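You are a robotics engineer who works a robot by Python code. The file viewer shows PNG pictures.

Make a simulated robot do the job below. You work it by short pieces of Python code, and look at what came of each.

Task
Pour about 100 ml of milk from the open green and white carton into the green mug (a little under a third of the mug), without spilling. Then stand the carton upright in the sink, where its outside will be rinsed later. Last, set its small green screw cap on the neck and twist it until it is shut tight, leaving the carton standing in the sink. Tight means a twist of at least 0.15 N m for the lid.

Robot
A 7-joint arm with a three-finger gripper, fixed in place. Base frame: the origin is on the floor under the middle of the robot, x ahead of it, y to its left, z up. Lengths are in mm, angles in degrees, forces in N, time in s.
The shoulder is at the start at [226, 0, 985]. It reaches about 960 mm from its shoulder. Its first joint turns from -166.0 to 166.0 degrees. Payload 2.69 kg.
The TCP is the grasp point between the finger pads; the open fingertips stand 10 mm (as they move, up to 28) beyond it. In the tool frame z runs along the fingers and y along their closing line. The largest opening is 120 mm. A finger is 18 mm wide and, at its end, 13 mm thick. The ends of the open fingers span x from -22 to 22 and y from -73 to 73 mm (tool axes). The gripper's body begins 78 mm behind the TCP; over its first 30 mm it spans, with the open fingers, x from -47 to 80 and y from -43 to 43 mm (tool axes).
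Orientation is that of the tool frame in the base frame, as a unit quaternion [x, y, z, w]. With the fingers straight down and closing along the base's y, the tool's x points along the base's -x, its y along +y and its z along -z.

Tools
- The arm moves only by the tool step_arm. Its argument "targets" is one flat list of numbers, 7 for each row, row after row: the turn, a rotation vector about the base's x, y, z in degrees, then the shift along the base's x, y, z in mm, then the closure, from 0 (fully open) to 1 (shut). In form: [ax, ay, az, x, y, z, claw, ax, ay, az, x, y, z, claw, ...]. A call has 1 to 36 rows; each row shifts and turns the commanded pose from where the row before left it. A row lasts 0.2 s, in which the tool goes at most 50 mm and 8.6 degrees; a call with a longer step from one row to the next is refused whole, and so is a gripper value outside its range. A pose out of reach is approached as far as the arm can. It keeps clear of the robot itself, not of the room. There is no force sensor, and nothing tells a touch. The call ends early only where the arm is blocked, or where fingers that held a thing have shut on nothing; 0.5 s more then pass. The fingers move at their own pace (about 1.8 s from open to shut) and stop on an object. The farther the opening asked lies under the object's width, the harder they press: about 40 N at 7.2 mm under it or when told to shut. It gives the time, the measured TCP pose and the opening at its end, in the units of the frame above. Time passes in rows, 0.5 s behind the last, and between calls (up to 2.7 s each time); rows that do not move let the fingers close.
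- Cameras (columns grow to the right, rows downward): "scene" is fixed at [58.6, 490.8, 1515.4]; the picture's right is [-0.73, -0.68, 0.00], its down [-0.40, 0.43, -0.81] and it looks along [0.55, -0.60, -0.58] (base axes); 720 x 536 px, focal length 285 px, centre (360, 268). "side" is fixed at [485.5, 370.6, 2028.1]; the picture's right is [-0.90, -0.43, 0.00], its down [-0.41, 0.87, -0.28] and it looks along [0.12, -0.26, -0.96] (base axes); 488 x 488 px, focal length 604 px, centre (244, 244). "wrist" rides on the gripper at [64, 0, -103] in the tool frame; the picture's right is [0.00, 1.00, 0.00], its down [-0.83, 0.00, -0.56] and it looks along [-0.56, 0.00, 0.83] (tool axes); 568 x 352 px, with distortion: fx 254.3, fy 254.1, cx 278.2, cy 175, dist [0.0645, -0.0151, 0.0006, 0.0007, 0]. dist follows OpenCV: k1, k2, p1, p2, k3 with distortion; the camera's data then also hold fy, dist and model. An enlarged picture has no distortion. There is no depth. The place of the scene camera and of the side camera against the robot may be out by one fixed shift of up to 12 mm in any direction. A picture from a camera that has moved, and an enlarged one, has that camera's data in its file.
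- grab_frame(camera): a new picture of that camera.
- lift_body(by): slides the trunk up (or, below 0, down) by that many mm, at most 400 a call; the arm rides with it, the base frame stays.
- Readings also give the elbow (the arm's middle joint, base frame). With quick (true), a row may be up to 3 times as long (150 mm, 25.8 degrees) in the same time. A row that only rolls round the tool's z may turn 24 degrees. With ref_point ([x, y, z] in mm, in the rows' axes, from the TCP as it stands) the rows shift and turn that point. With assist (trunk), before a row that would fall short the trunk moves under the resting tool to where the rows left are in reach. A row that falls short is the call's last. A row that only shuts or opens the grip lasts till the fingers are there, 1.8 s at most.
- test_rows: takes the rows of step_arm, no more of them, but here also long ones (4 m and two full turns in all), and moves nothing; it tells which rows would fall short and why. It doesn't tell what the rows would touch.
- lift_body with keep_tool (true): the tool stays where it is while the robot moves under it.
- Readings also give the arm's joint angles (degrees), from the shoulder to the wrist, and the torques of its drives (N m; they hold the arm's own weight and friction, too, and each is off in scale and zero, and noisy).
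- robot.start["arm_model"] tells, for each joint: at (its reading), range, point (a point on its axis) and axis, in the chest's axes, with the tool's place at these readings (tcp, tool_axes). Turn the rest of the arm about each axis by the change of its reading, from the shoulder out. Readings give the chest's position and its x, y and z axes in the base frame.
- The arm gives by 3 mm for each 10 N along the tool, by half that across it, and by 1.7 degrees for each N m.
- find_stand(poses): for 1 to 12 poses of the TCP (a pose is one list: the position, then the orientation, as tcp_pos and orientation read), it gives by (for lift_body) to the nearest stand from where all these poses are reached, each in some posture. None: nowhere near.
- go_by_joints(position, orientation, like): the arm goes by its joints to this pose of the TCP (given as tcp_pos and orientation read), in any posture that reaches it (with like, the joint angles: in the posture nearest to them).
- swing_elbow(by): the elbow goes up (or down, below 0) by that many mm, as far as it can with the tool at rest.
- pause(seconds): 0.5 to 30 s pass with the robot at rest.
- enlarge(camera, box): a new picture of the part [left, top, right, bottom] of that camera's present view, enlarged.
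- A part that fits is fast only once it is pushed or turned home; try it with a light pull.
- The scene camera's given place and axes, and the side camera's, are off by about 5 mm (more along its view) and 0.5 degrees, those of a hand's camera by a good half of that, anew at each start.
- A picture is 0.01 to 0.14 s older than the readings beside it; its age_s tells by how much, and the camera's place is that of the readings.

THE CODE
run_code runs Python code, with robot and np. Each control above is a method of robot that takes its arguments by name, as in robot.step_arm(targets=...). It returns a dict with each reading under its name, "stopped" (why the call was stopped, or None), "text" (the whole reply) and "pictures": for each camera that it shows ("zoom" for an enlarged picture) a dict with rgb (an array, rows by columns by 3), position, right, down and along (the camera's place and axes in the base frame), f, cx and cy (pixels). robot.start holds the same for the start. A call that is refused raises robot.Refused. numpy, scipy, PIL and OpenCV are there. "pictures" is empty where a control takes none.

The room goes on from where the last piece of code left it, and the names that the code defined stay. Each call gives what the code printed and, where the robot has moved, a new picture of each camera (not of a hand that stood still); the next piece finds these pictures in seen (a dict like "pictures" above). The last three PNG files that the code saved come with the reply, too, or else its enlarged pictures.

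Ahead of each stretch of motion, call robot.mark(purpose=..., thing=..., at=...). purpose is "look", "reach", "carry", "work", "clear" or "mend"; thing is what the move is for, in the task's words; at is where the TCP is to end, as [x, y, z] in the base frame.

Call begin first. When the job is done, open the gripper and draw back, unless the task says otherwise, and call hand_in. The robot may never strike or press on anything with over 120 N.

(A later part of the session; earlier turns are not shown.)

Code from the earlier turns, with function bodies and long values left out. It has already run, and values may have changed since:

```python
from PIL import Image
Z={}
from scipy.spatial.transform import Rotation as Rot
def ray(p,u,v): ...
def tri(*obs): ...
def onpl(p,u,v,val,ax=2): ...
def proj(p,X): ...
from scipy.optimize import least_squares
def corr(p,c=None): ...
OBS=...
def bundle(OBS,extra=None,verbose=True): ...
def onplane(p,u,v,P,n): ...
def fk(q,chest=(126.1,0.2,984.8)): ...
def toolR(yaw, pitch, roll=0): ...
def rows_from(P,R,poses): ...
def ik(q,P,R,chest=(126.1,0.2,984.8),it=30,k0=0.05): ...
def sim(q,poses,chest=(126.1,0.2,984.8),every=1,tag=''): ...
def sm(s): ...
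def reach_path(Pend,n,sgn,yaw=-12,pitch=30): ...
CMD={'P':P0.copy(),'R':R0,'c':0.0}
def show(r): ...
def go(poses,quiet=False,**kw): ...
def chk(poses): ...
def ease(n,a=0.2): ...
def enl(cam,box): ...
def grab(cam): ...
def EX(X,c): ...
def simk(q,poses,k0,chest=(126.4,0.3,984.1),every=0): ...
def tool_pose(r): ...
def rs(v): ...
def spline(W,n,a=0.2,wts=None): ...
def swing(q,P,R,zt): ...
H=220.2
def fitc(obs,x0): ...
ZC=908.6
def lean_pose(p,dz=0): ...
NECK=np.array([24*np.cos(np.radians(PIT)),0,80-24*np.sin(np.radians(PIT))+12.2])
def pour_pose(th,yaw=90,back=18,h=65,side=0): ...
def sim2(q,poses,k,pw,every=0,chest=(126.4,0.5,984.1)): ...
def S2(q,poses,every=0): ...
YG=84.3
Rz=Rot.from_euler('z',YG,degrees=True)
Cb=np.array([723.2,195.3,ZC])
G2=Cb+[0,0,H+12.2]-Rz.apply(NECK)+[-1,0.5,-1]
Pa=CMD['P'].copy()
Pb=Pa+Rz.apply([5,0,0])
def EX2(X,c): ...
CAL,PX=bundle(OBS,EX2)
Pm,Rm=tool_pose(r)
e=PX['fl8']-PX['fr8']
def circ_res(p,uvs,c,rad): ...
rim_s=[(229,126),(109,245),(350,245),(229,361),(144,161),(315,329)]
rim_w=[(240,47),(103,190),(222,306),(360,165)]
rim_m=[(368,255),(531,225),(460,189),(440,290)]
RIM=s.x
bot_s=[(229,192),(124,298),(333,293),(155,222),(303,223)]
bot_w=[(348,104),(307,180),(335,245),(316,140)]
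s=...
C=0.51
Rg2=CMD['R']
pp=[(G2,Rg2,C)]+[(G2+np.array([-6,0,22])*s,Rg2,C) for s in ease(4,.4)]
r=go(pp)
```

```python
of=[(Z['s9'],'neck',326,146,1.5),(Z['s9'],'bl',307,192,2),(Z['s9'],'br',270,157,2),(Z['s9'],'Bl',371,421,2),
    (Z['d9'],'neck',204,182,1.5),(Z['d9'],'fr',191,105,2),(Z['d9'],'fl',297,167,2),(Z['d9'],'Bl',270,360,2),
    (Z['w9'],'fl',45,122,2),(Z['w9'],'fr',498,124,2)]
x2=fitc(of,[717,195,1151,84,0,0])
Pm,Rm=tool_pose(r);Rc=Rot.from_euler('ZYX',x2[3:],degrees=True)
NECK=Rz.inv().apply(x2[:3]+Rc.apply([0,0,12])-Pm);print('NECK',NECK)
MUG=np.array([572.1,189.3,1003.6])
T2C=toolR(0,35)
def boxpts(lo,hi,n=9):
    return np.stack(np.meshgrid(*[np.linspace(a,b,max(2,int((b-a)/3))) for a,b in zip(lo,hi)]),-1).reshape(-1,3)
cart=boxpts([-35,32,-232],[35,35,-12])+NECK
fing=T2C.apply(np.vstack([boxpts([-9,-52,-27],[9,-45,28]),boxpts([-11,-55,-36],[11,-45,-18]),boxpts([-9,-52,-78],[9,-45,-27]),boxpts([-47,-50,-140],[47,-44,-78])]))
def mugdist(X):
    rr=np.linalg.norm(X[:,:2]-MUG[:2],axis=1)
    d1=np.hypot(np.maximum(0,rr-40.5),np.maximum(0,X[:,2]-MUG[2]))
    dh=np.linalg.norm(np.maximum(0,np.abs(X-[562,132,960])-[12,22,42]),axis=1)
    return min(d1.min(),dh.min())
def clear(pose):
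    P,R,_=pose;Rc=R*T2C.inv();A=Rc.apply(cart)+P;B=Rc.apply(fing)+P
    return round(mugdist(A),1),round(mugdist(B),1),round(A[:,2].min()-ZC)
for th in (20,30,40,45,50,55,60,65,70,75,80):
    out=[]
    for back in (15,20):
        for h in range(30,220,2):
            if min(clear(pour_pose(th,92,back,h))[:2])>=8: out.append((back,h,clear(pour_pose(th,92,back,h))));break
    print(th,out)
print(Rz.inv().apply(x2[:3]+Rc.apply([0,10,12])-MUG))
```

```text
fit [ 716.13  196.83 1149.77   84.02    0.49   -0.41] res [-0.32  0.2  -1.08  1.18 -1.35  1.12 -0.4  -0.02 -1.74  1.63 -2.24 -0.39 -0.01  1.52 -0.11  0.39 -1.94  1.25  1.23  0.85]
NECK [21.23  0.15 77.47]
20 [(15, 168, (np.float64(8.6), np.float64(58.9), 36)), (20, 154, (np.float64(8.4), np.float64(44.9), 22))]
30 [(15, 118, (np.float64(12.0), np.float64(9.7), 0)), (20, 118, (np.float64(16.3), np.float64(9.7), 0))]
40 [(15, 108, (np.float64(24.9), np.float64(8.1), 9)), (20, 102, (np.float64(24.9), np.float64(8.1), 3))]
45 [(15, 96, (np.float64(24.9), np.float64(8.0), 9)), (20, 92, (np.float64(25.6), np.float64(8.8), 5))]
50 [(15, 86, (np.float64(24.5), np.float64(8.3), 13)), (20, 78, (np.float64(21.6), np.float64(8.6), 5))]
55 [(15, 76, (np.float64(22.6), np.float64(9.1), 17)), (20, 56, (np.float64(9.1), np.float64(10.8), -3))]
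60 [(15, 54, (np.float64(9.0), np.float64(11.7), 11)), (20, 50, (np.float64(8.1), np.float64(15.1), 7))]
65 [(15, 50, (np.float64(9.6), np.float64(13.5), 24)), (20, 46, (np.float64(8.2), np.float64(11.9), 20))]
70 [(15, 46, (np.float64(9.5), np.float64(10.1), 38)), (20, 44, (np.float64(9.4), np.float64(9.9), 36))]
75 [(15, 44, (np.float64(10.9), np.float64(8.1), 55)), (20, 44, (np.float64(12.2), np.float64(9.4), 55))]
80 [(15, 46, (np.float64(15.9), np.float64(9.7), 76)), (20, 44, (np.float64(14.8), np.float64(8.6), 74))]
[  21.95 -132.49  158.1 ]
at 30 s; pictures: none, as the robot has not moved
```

```python
from scipy.interpolate import PchipInterpolator as PC
TH=[0,10,20,30,40,45,50,55,60,65,70,75,85]
PF=PC(TH,np.array([[84.3,132.5,157.5,22],[87,84,162,13],[90,43,156,5],[92,22,136,1],[92,19,114,0],[92,19,102,0],[92,19,90,0],[92,19,77,0],[92,19,64,0],[92,19,55,0],[92,19,51,0],[92,19,50,0],[92,19,50,0]]))
def PP(th): return pour_pose(th,*PF(th))
pp=[PP(46*s) for s in ease(15,.35)]
print([tuple(float(v) for v in clear(p_)) for p_ in pp])
S2(np.array(r['joint angles']),pp+[PP(t_) for t_ in range(48,78,3)],every=7)
chk(pp+[PP(t_) for t_ in range(48,80,3)])
robot.mark(purpose='work',thing='milk carton, pouring into the green mug',at=[float(v) for v in PP(72)[0]])
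r=go(pp);TILT=46
def look(tag):
    Z['s'+tag]=enl('scene',[235,235,355,340]);Z['d'+tag]=enl('side',[165,240,285,360]);Z['m'+tag]=enl('side',[205,255,290,340])
look('10')
```

```text
[(65.9, 75.9, 21.0), (62.7, 73.0, 21.0), (57.6, 68.6, 22.0), (51.1, 63.1, 23.0), (43.8, 57.4, 24.0), (35.1, 51.2, 25.0), (30.5, 46.1, 24.0), (27.3, 37.6, 21.0), (27.1, 27.6, 18.0), (29.8, 19.2, 16.0), (31.5, 15.1, 15.0), (32.2, 15.3, 15.0), (32.1, 15.2, 15.0), (31.8, 15.0, 15.0), (31.7, 14.9, 15.0)]
0 [ 712.  176. 1084.] q [ 52. 101. -64.  99. -47.  66. -32.] err 0 el [ 469. -255. 1066.] wr [ 692.  -16. 1219.] clear 168
7 [ 644.  172. 1085.] q [ 60.  94. -55. 119. -59.  60. -39.] err 0 el [ 433. -293. 1027.] wr [ 591.  -22. 1207.] clear 151
14 [ 655.  171. 1057.] q [ 63.  86. -58. 128. -77.  51. -48.] err 0 el [ 418. -306.  975.] wr [ 564.  -25. 1150.] clear 127
21 [ 667.  171. 1035.] q [ 65.  77. -64. 135. -94.  42. -57.] err 0 el [ 403. -308.  919.] wr [ 550.  -26. 1090.] clear 101
24 [ 669.  171. 1043.] q [  66.   75.  -65.  136. -100.   38.  -62.] err 0 el [ 400. -306.  903.] wr [ 546.  -26. 1078.] clear 95
min clear 95
rows 26 max turn 4.94 max shift 14.9
every row is in reach
t 34.1 stopped None pos [ 654.8  170.8 1057.3] dP [ 0.23 -0.13  0.59] dR [-0.    0.36  0.17] open 66.6
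  q [ 65.5  90.5 -60.9 127.9 -71.8  45.9 -50.2] tq [ 0.5  15.23  9.94 -5.61 -0.28 -4.81 -0.34] elbow [ 400.9 -317.5 1004.8] chest [127.4  -0.3 984.2]
at 34 s; pictures: scene, wrist, side, 073_zoom.png, 074_zoom.png, 075_zoom.png
```

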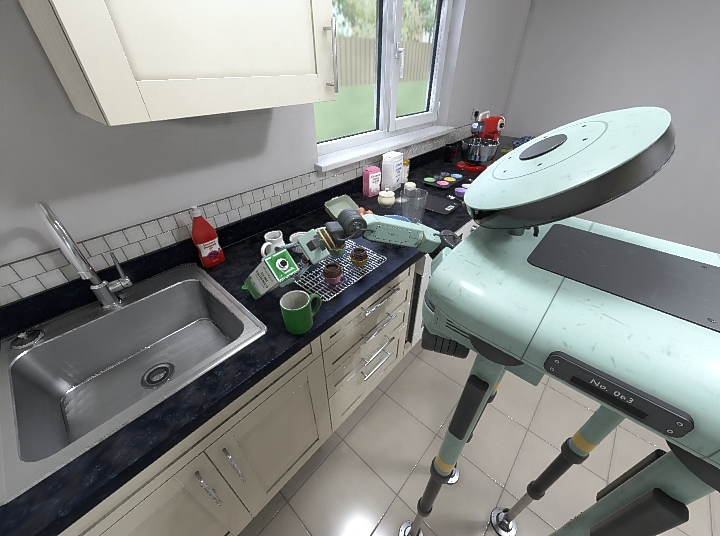

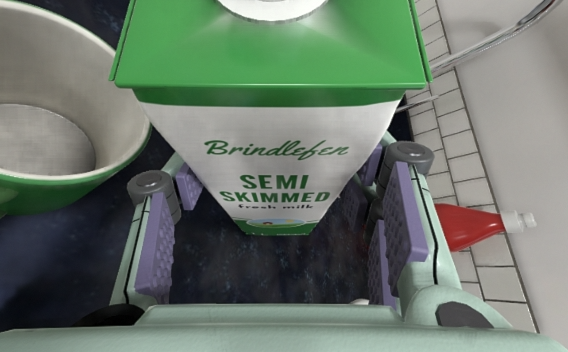

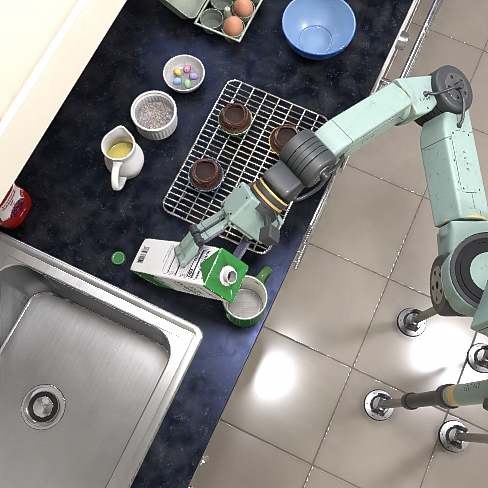

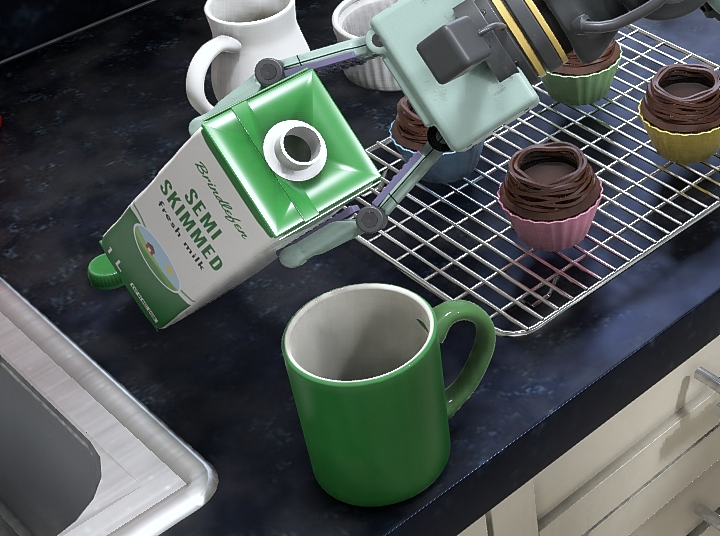

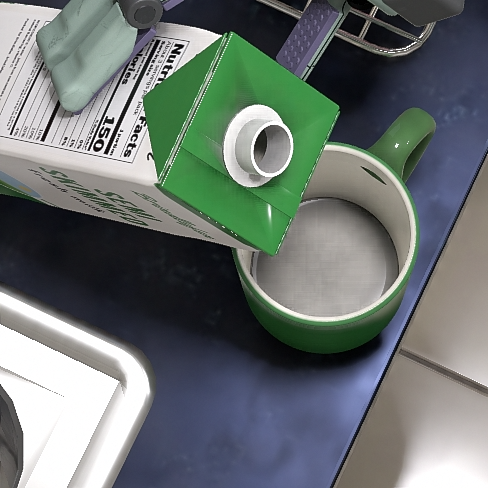

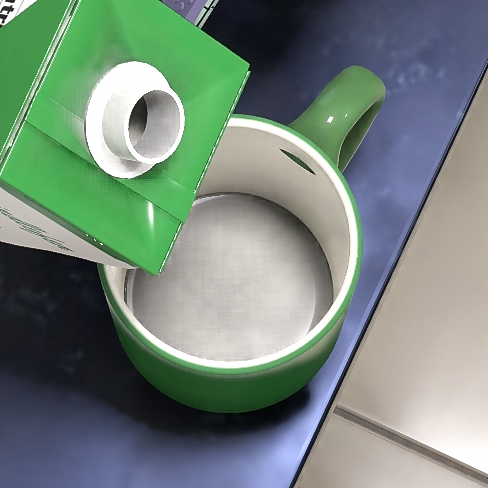

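```python
print(tri((corr(Z['s10']),300,147),(corr(Z['m10']),156,127)), CMD['P']+(CMD['R']*T2C.inv()).apply(NECK))
def tilt(to,n):
    global TILT,r
    r=go([PP(TILT+(to-TILT)*s) for s in ease(n,.2)]);TILT=to
tilt(54,8)
look('11')
```

```text
(array([ 595.19,  188.8 , 1110.41]), array([0.61, 0.61])) [ 598.03  190.21 1110.41]
t 36.2 stopped None pos [ 661.6  170.2 1045.5] dP [ 1.17 -0.94 -0.4 ] dR [-0.06  0.07  0.11] open 66.6
  q [ 67.1  88.2 -64.1 131.1 -79.3  40.4 -53.5] tq [ 0.23 14.16  9.83 -4.04 -0.6  -5.15 -0.39] elbow [ 399.1 -320.9  989.6] chest [126.8  -0.1 985.9]
at 36 s; pictures: scene, wrist, side, 078_zoom.png, 079_zoom.png, 080_zoom.png
```

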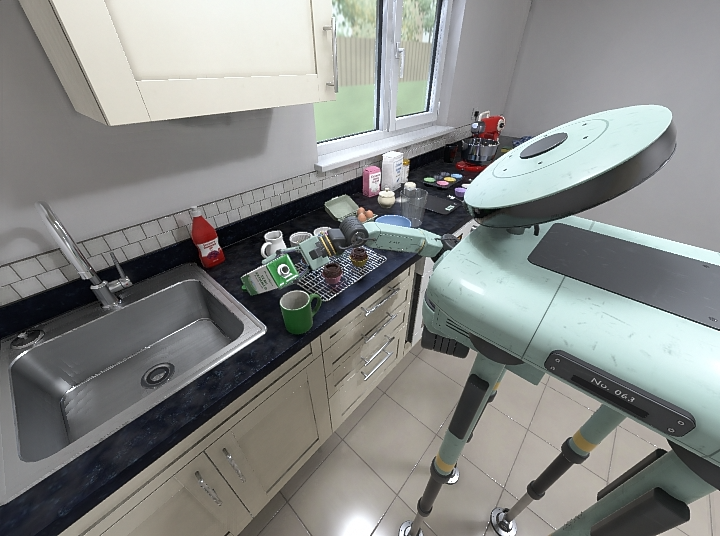

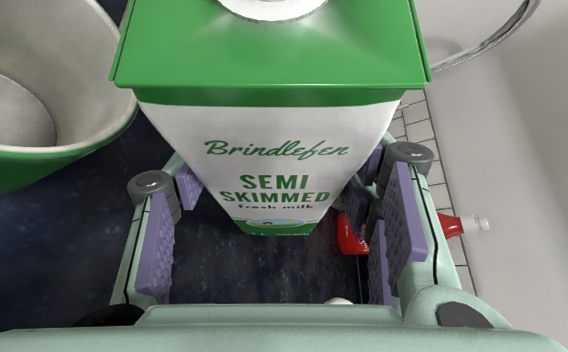

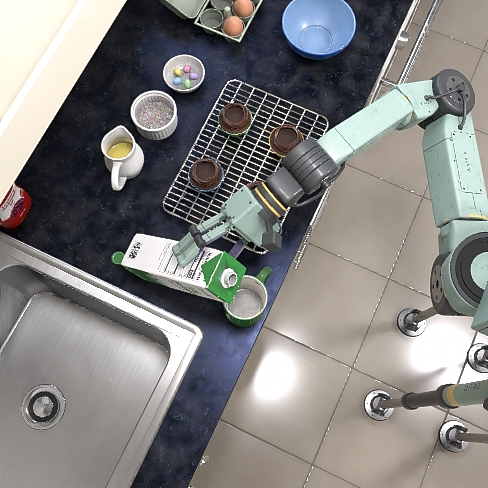

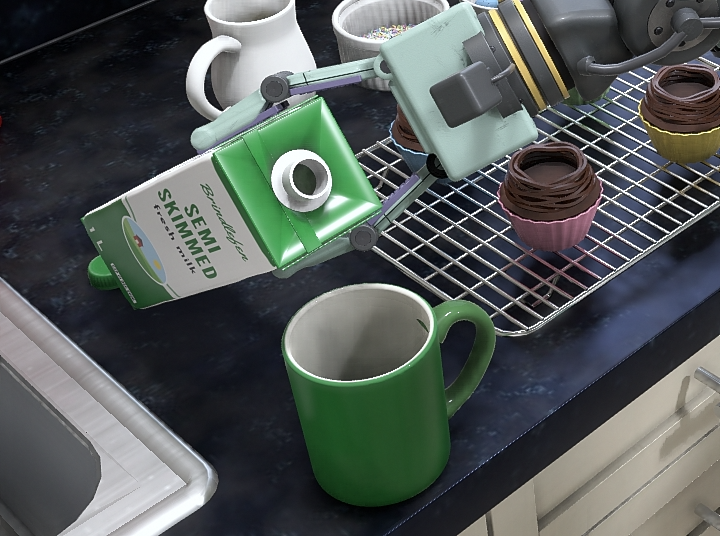

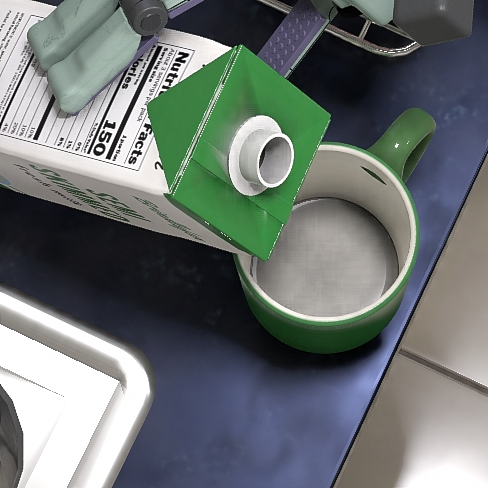

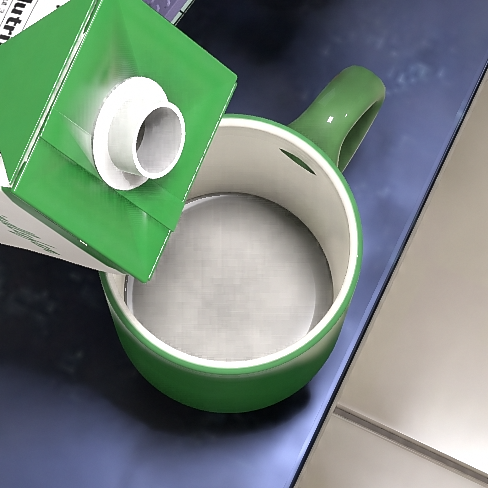

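```python
tilt(61,9)
look('12')
```

```text
t 38.4 stopped None pos [ 664.9  170.7 1036.8] dP [ 0.44 -0.58 -0.  ] dR [-0.07 -0.12  0.09] open 66.6
  q [ 68.3  85.9 -66.7 133.6 -86.7  36.2 -55.6] tq [ 1.02 14.38  9.88 -3.91 -0.83 -5.14 -0.31] elbow [ 390.6 -325.4  974. ] chest [126.8  -0.1 985.9]
at 39 s; pictures: scene, wrist, side, 083_zoom.png, 084_zoom.png, 085_zoom.png
```

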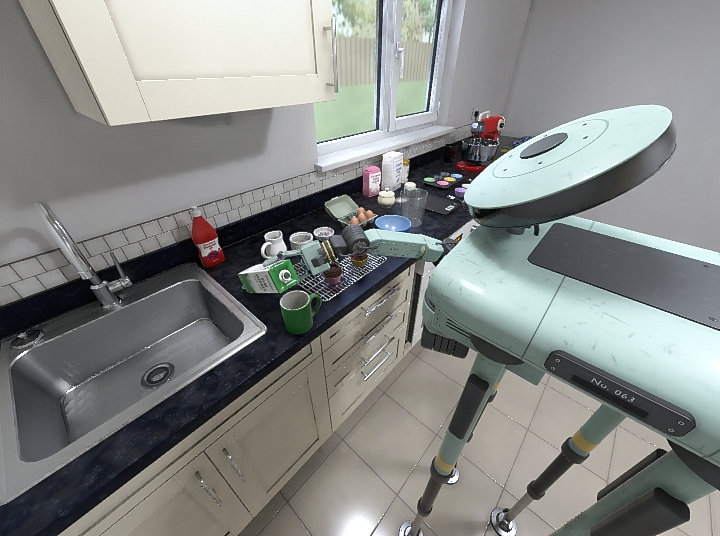

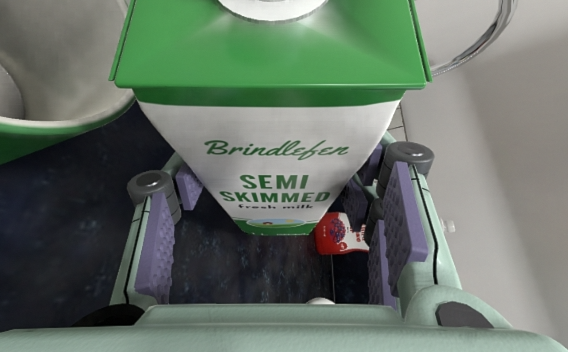

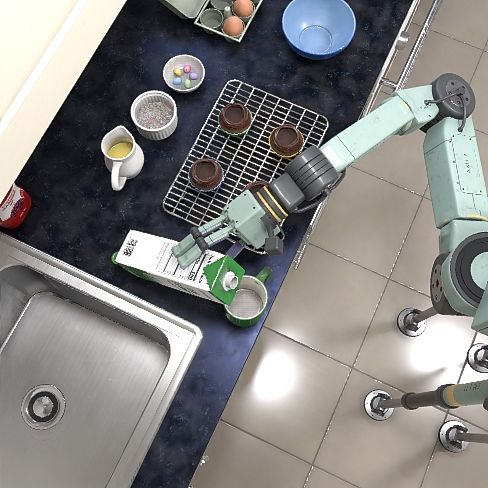

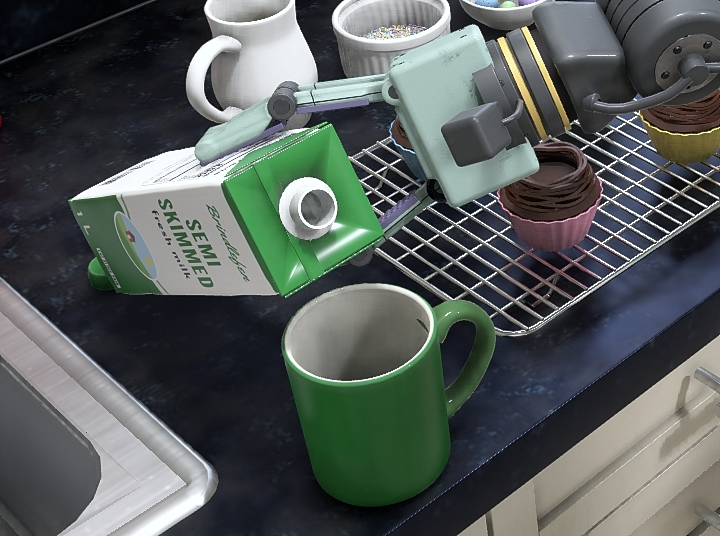

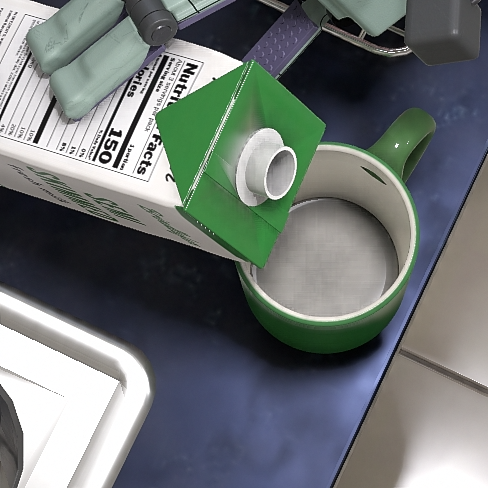

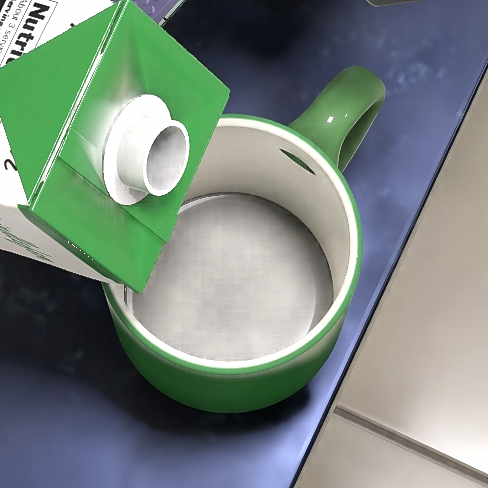

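```python
tilt(65,6)
look('13')
```

```text
t 40.6 stopped None pos [ 665.7  169.8 1034.9] dP [-0.58 -1.54 -0.16] dR [-0.07 -0.    0.03] open 66.6
  q [ 68.8  84.7 -67.9 134.7 -90.4  34.2 -57. ] tq [ 0.7  14.28 10.06 -2.87 -0.87 -5.02 -0.27] elbow [ 387.  -321.   965.5] chest [126.8  -0.1 985.9]
at 41 s; pictures: scene, wrist, side, 088_zoom.png, 089_zoom.png, 090_zoom.png
```

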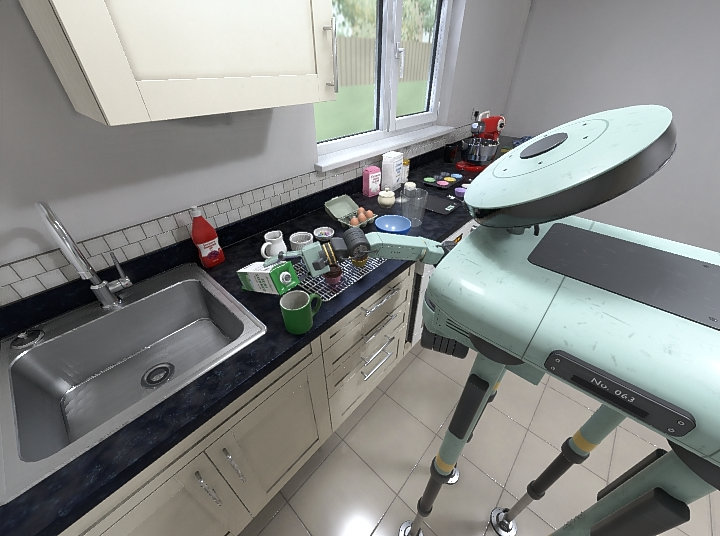

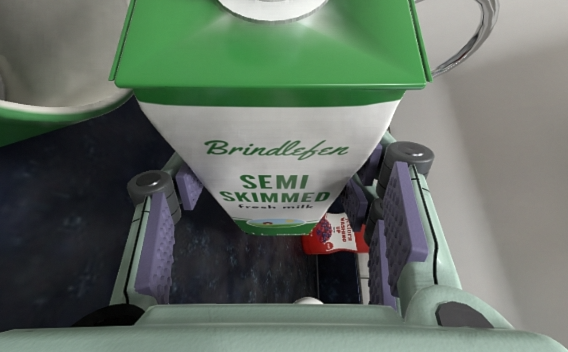

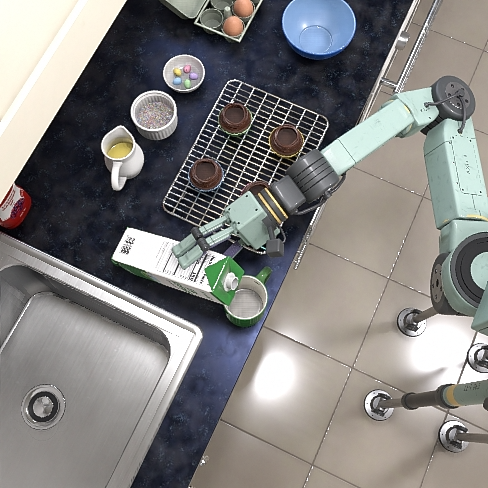

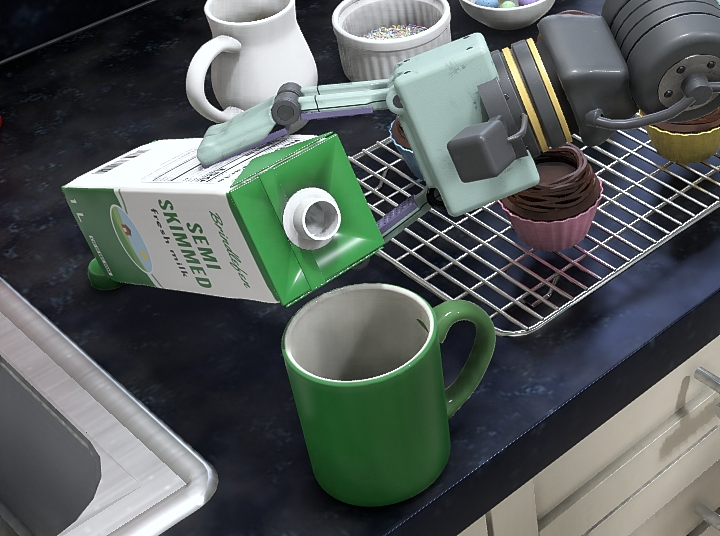

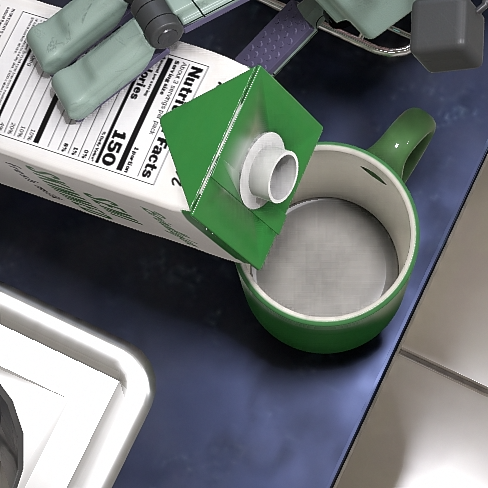

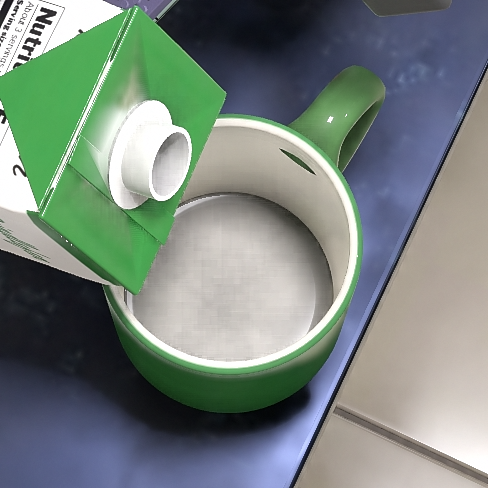

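```python
def look(tag):
    Z['s'+tag]=enl('scene',[255,262,335,322]);Z['m'+tag]=enl('side',[205,255,290,340])
tilt(68.5,6)
look('14')
```

```text
t 42.4 stopped None pos [ 667.2  170.7 1035.9] dP [-0.38 -0.69 -0.5 ] dR [-0.    0.41 -0.06] open 66.6
  q [ 69.   83.9 -68.4 135.3 -93.3  32.8 -57.7] tq [ 0.65 13.3   9.73 -2.43 -0.94 -5.06 -0.39] elbow [ 384.6 -324.9  962.2] chest [126.7  -0.1 985.9]
at 43 s; pictures: scene, wrist, side, 093_zoom.png, 094_zoom.png
```

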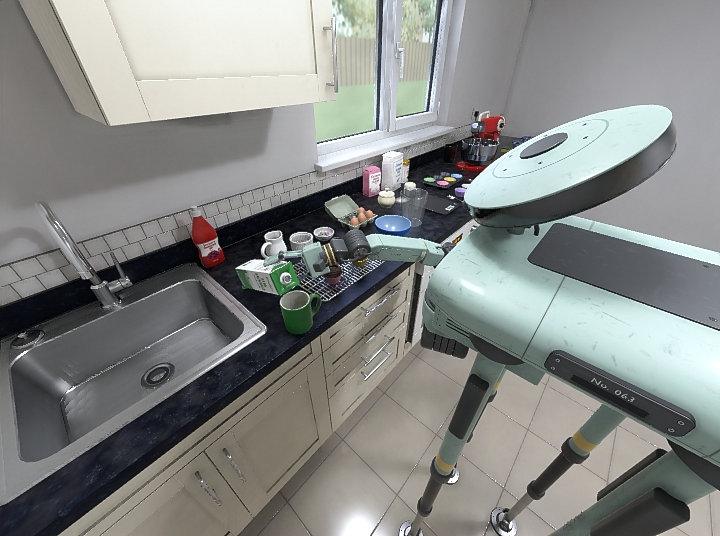

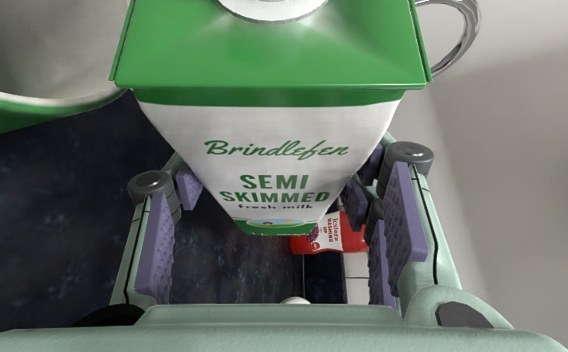

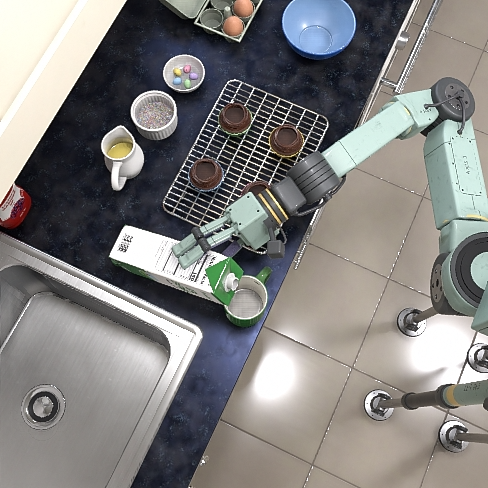

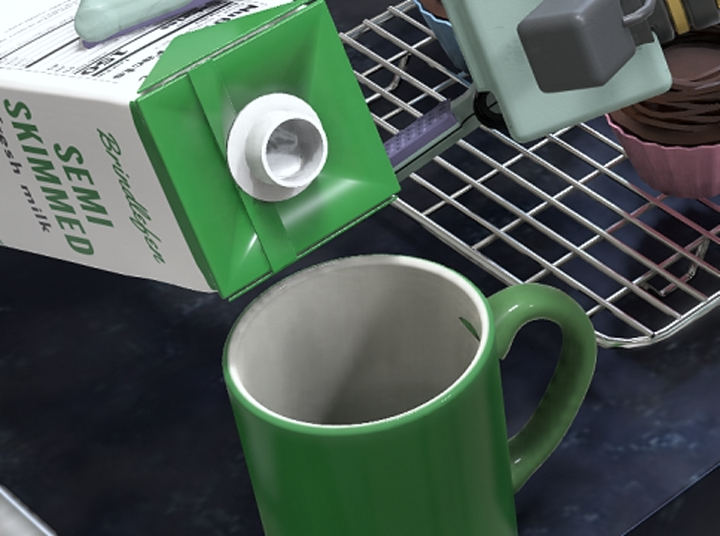

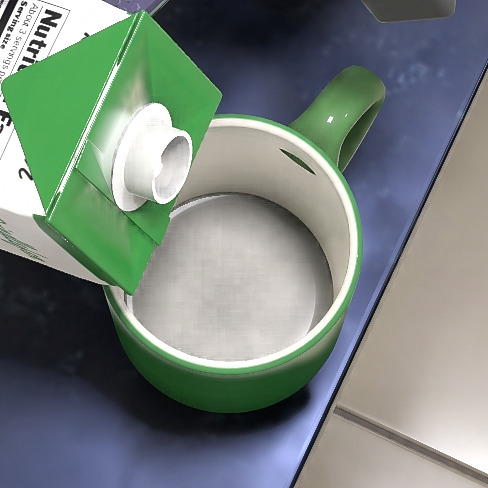

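```python
tilt(71.5,6)
look('15')
```

```text
t 44.5 stopped None pos [ 669.5  169.9 1038.4] dP [ 1.03 -1.52 -0.8 ] dR [-0.09  0.16  0.12] open 66.6
  q [ 69.3  83.  -68.9 135.7 -95.7  31.4 -59.2] tq [ 0.95 13.62  9.76 -2.02 -1.07 -5.19 -0.38] elbow [ 384.2 -324.7  953.8] chest [126.8  -0.1 985.9]
at 45 s; pictures: scene, wrist, side, 097_zoom.png, 098_zoom.png
```

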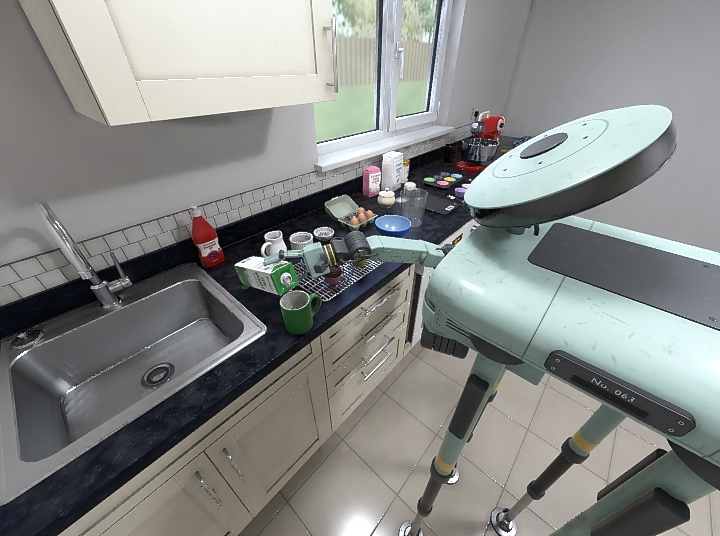

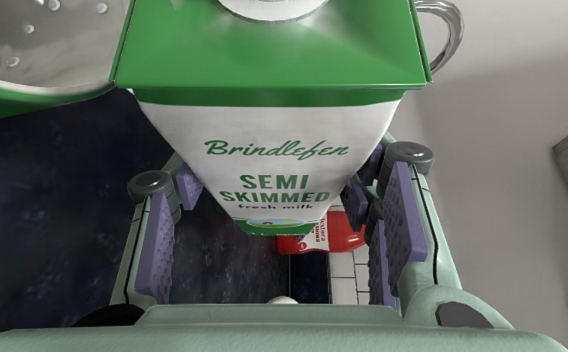

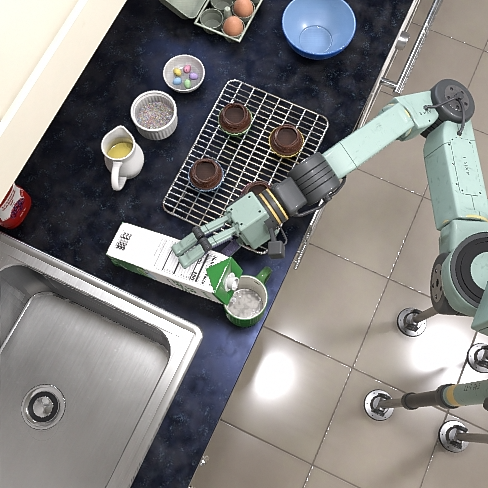

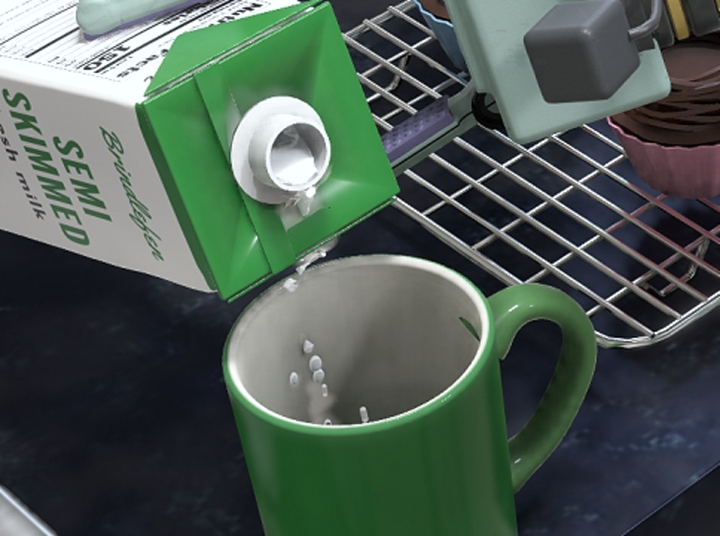

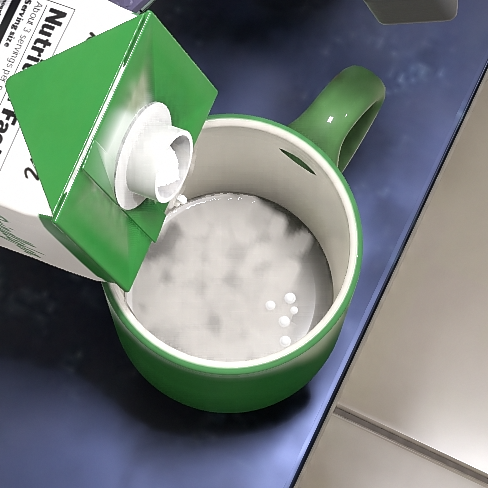

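```python
for th in (72,75,78,81):
    print(th,[(b,h,sd,tuple(float(v) for v in clear(pour_pose(th,92,b,h,sd)))) for b,h,sd in [(12,50,0),(12,52,-2),(10,54,-2)]])
TH=[0,10,20,30,40,45,50,55,60,65,70,71.5,73,85]
PF=PC(TH,np.array([[84.3,132.5,157.5,22],[87,84,162,13],[90,43,156,5],[92,22,136,1],[92,19,114,0],[92,19,102,0],[92,19,90,0],[92,19,77,0],[92,19,64,0],[92,19,55,0],[92,19,51,0],[92,19,50.5,0],[92,12,53,-1],[92,12,53,-1]]))
if min(clear(PP(74))[:2])>=6:
    tilt(74,6)
    look('16')
```

```text
72 [(12, 50, 0, (13.7, 13.1, 50.0)), (12, 52, -2, (15.7, 15.0, 52.0)), (10, 54, -2, (16.9, 16.3, 54.0))]
75 [(12, 50, 0, (15.9, 13.2, 61.0)), (12, 52, -2, (17.9, 15.1, 63.0)), (10, 54, -2, (19.3, 16.6, 65.0))]
78 [(12, 50, 0, (18.0, 13.2, 72.0)), (12, 52, -2, (20.0, 15.1, 74.0)), (10, 54, -2, (21.5, 16.7, 76.0))]
81 [(12, 50, 0, (19.9, 13.0, 84.0)), (12, 52, -2, (21.9, 15.0, 86.0)), (10, 54, -2, (23.6, 16.7, 88.0))]
t 49.8 stopped None pos [ 662.6  169.8 1045.5] dP [ 0.51 -0.39  0.49] dR [-0.11  0.07  0.06] open 66.6
  q [ 69.9  82.7 -68.2 137.  -97.7  30.8 -58.8] tq [ 0.44 13.3   9.47 -2.54 -1.26 -5.09 -0.28] elbow [ 380.2 -325.3  954.9] chest [126.7  -0.  985.9]
at 50 s; pictures: scene, wrist, side, 101_zoom.png, 102_zoom.png
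```

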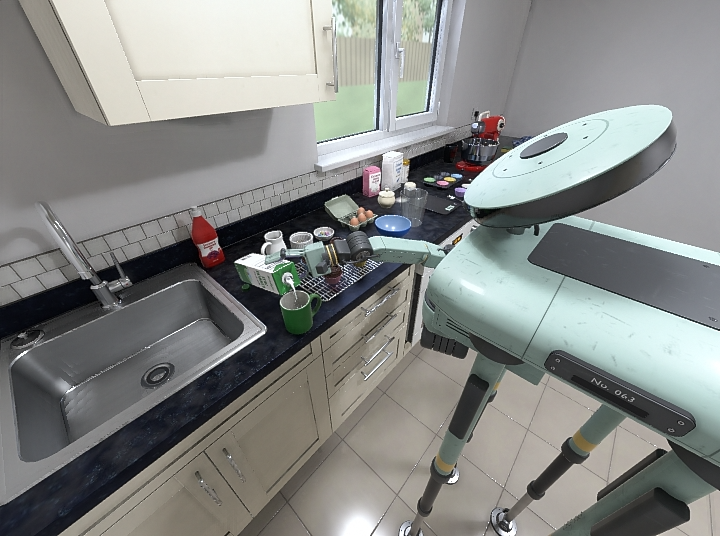

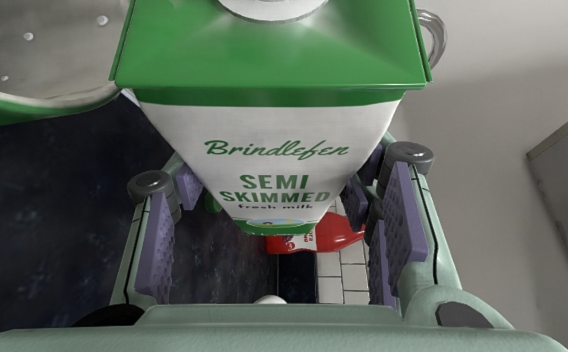

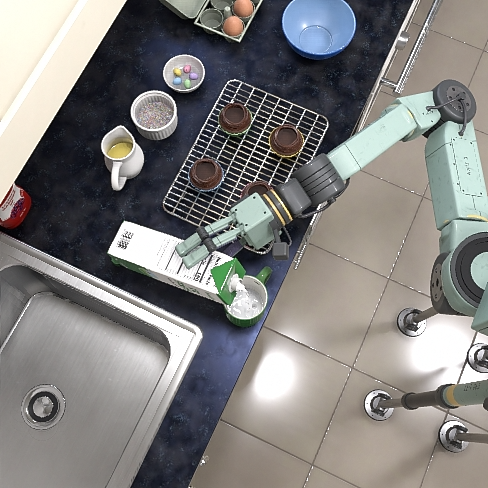

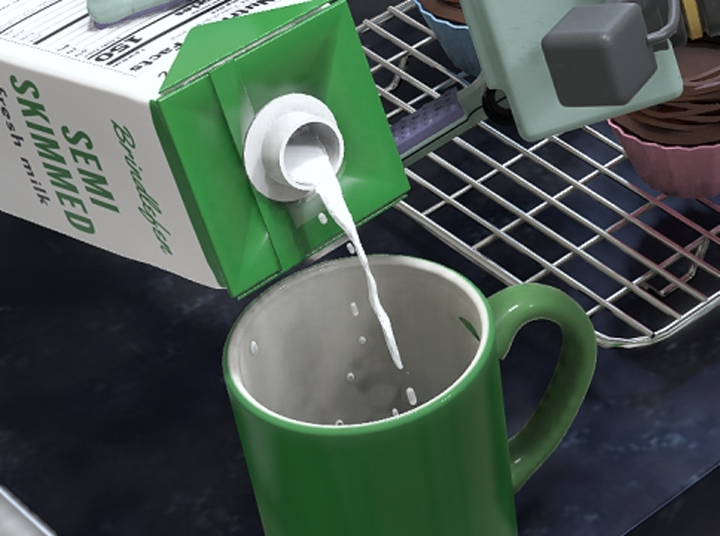

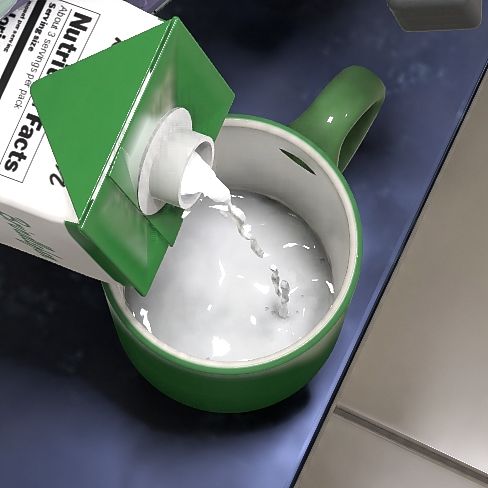

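```python
from scipy.ndimage import map_coordinates, gaussian_filter1d
from PIL import ImageDraw
ZB=916.6
def rad(z): return 34.0+(z-ZB)*(35.6-34.0)/87
def vol(z): return np.pi*((rad(z)+34)/2)**2*(z-ZB)/1000
ZS=np.arange(900,975,0.5);AN=np.radians(np.arange(-140,-20,0.5))
def unwrap(p):
    A,Zz=np.meshgrid(AN,ZS);X=np.stack([572.2+rad(Zz)*np.cos(A),189.3+rad(Zz)*np.sin(A),Zz],-1)
    uv=proj(corr(p),X.reshape(-1,3))
    return np.stack([map_coordinates(p['rgb'][...,c].astype(float),[uv[:,1],uv[:,0]],order=1) for c in range(3)],-1).reshape(len(ZS),len(AN),3)
def levels(keys,name='lev.png'):
    ims=[]
    for k in keys:
        U=unwrap(Z[k]);im=Image.fromarray(np.clip((U[::-1]-60)*1.45,0,255).astype(np.uint8)).resize((360,450),Image.BICUBIC);d=ImageDraw.Draw(im)
        for v in (0,25,50,75,100,125,150):
            z=ZS[np.argmin(np.abs(vol(ZS)-v))];y=(ZS[-1]+.25-z)*6;d.line([(0,y),(14,y)],fill=(255,0,0));d.line([(346,y),(360,y)],fill=(255,0,0));d.line([(176,y),(182,y)],fill=(255,0,0));d.text((16,y-5),str(v),fill=(255,0,0))
        d.text((150,2),k,fill=(0,0,255));ims.append(np.array(im))
    Image.fromarray(np.hstack(ims)).save(name)
look('17')
levels(['m14','m16','m17'])
Image.fromarray(Z['s17']['rgb']).save('a.png');Image.fromarray(Z['m17']['rgb']).save('b.png')
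```

```text
at 54 s; pictures: lev.png, a.png, b.png
```

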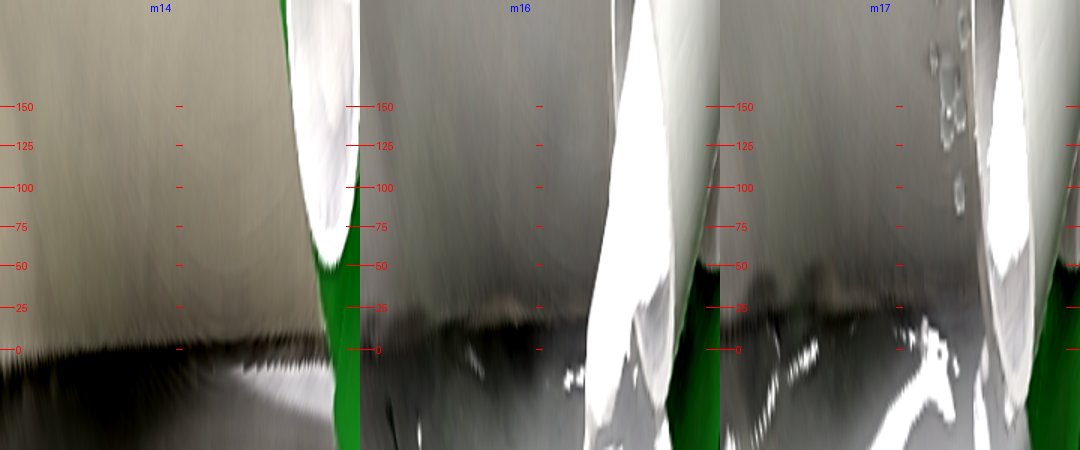

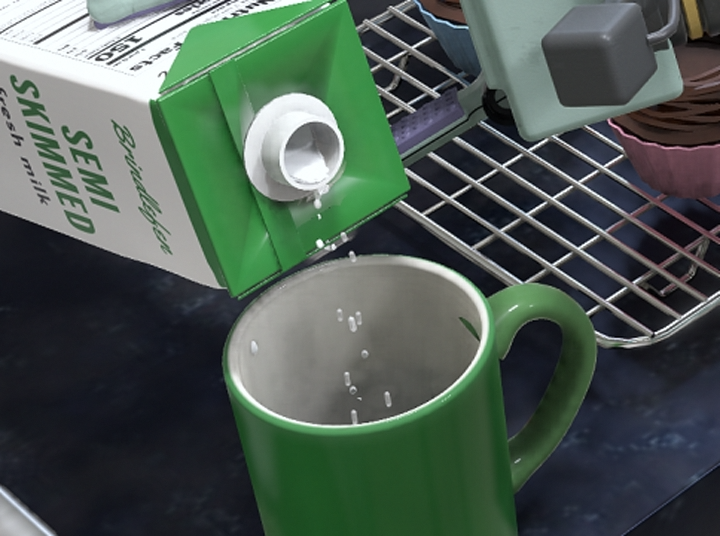

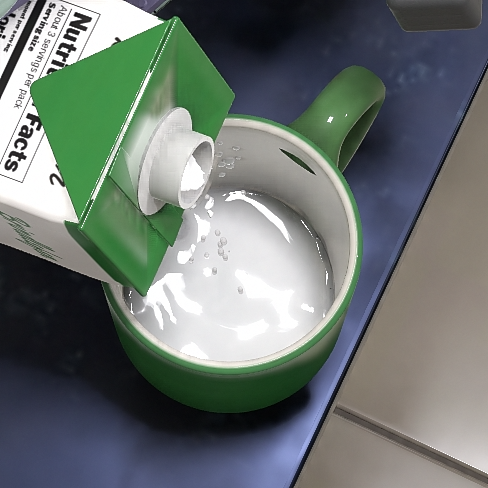

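```python
tilt(77,12)
look('18')
levels(['m17','m18'])
Image.fromarray(Z['s18']['rgb']).save('a.png');Image.fromarray(Z['m18']['rgb']).save('b.png')
```

```text
t 59.1 stopped None pos [ 662.4  169.5 1048.8] dP [-0.19 -0.71 -0.27] dR [-0.21  0.25 -0.08] open 66.6
  q [ 70.   82.1 -68.4 137.4 -99.8  29.8 -59.8] tq [ 0.56 13.71  9.65 -2.15 -1.1  -4.92 -0.3 ] elbow [ 378.4 -324.5  950.8] chest [126.7  -0.1 985.9]
at 60 s; pictures: scene, wrist, side, lev.png, a.png, b.png
```

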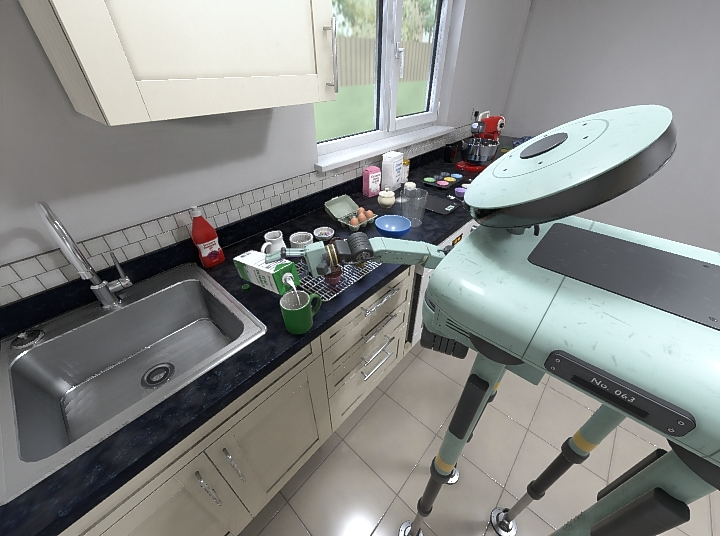

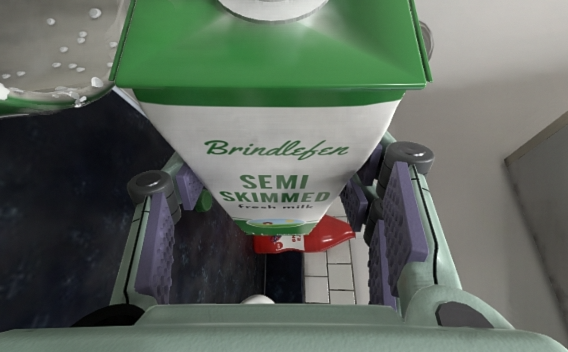

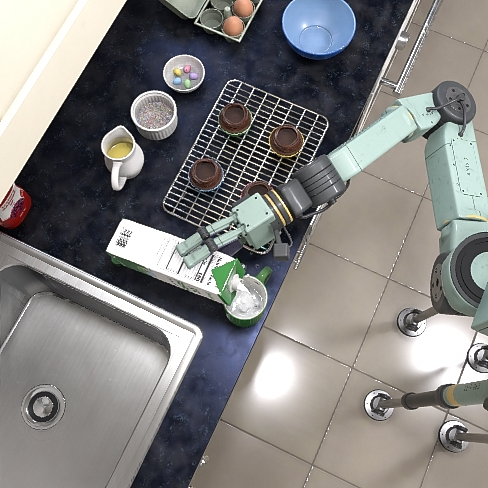

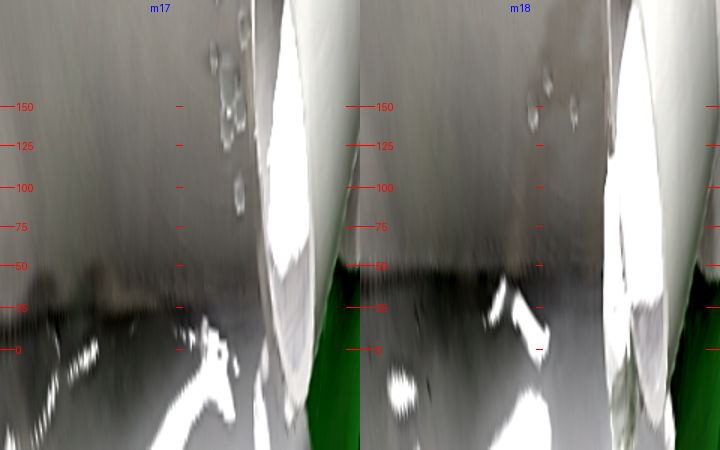

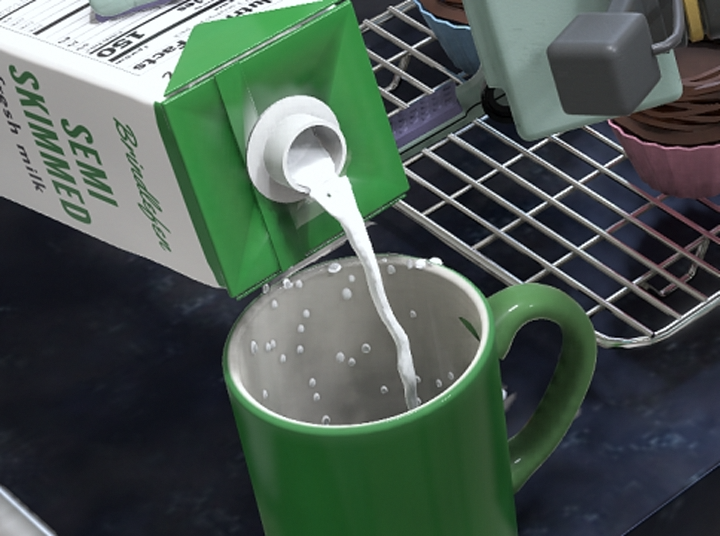

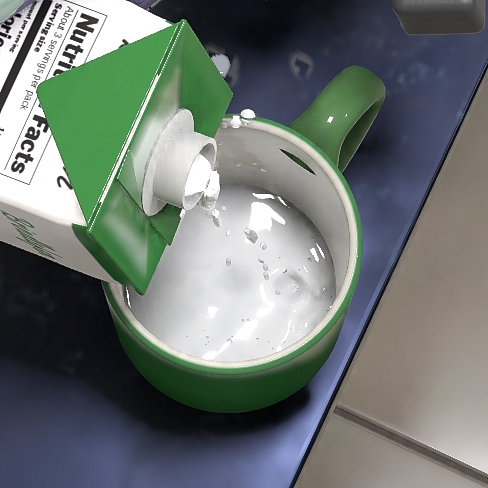

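```python
def detect(p,lo,hi):
    U=unwrap(p)[:,20:130];g=np.median(U[...,0],axis=1);dg=gaussian_filter1d(np.log(g+1),2.0,order=1)
    m=(vol(ZS)>lo)&(vol(ZS)<hi);i=np.argmax(np.where(m,dg,-9));return float(vol(ZS[i])),float(dg[i])
tst=[detect(Z[k],5,130) for k in ('m16','m17','m18')];print(tst)
good=abs(tst[2][0]-47)<6
PB=PC([0,10,20,30,40,45,50,55,60,65,72,85],np.array([[84.3,132.5,157.5,22],[87,84,162,13],[90,43,156,5],[92,22,136,1],[92,19,114,0],[92,19,102,0],[92,19,90,0],[92,18,79,0],[92,16,68,0],[92,14,58,0],[92,12,53,-1],[92,12,53,-1]]))
tilt(78.9,8);t0=r['t']-0.25;tn=r['t']
for i in range(7):
    Z['p%d'%i]=enl('side',[205,255,290,340])
    dt=tn-t0+0.15;mod=76+12.5*(4.9-1/(1/4.9+0.036*dt))
    v,sg=detect(Z['p%d'%i],mod-25,mod+35)
    est=0.75*v+0.25*mod if good and sg>0.3*tst[2][1] else mod
    print('dt %.1f model %.0f seen %.0f (%.3f) est %.0f'%(dt,mod,v,sg,est))
    if est>=91 or dt>4.2: break
    tn=robot.pause(seconds=0.5)['t']
back=[pour_pose(t_,*PB(t_)) for t_ in (77.2,74.4,71.4,68.4,65.6,63.4,62,61.3)]
r=go(back);TILT=61.3
look('19')
levels(['p0','p%d'%i,'m19'])
Image.fromarray(Z['s19']['rgb']).save('a.png');Image.fromarray(Z['m19']['rgb']).save('b.png')
```

```text
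[(16.01745024986028, 0.057735536768997536), (25.152211903432097, 0.03913928949212466), (49.01789333000686, 0.04547324075582038)]
t 64.8 stopped None pos [ 662.4  167.8 1053.1] dP [-0.39 -2.42  1.45] dR [-0.1   0.14 -0.1 ] open 66.6
  q [  70.1   81.5  -68.4  137.7 -101.3   29.   -60.5] tq [ 0.77 13.04  9.14 -1.83 -1.21 -4.82 -0.37] elbow [ 378.1 -325.3  946.7] chest [126.7  -0.1 985.9]
dt 0.4 model 80 seen 80 (0.045) est 80
dt 1.3 model 87 seen 82 (0.034) est 84
dt 2.2 model 93 seen 94 (0.043) est 93
t 68.9 stopped None pos [ 661.4  171.  1041.2] dP [ 0.32 -0.16  0.79] dR [-0.01 -0.03 -0.08] open 66.6
  q [ 68.4  85.9 -66.  134.1 -86.8  36.6 -55. ] tq [-0.04 14.48  9.36 -3.99 -0.98 -4.84 -0.3 ] elbow [ 387.5 -322.6  976.3] chest [126.7  -0.1 986. ]
at 69 s; pictures: scene, wrist, side, lev.png, a.png, b.png
```

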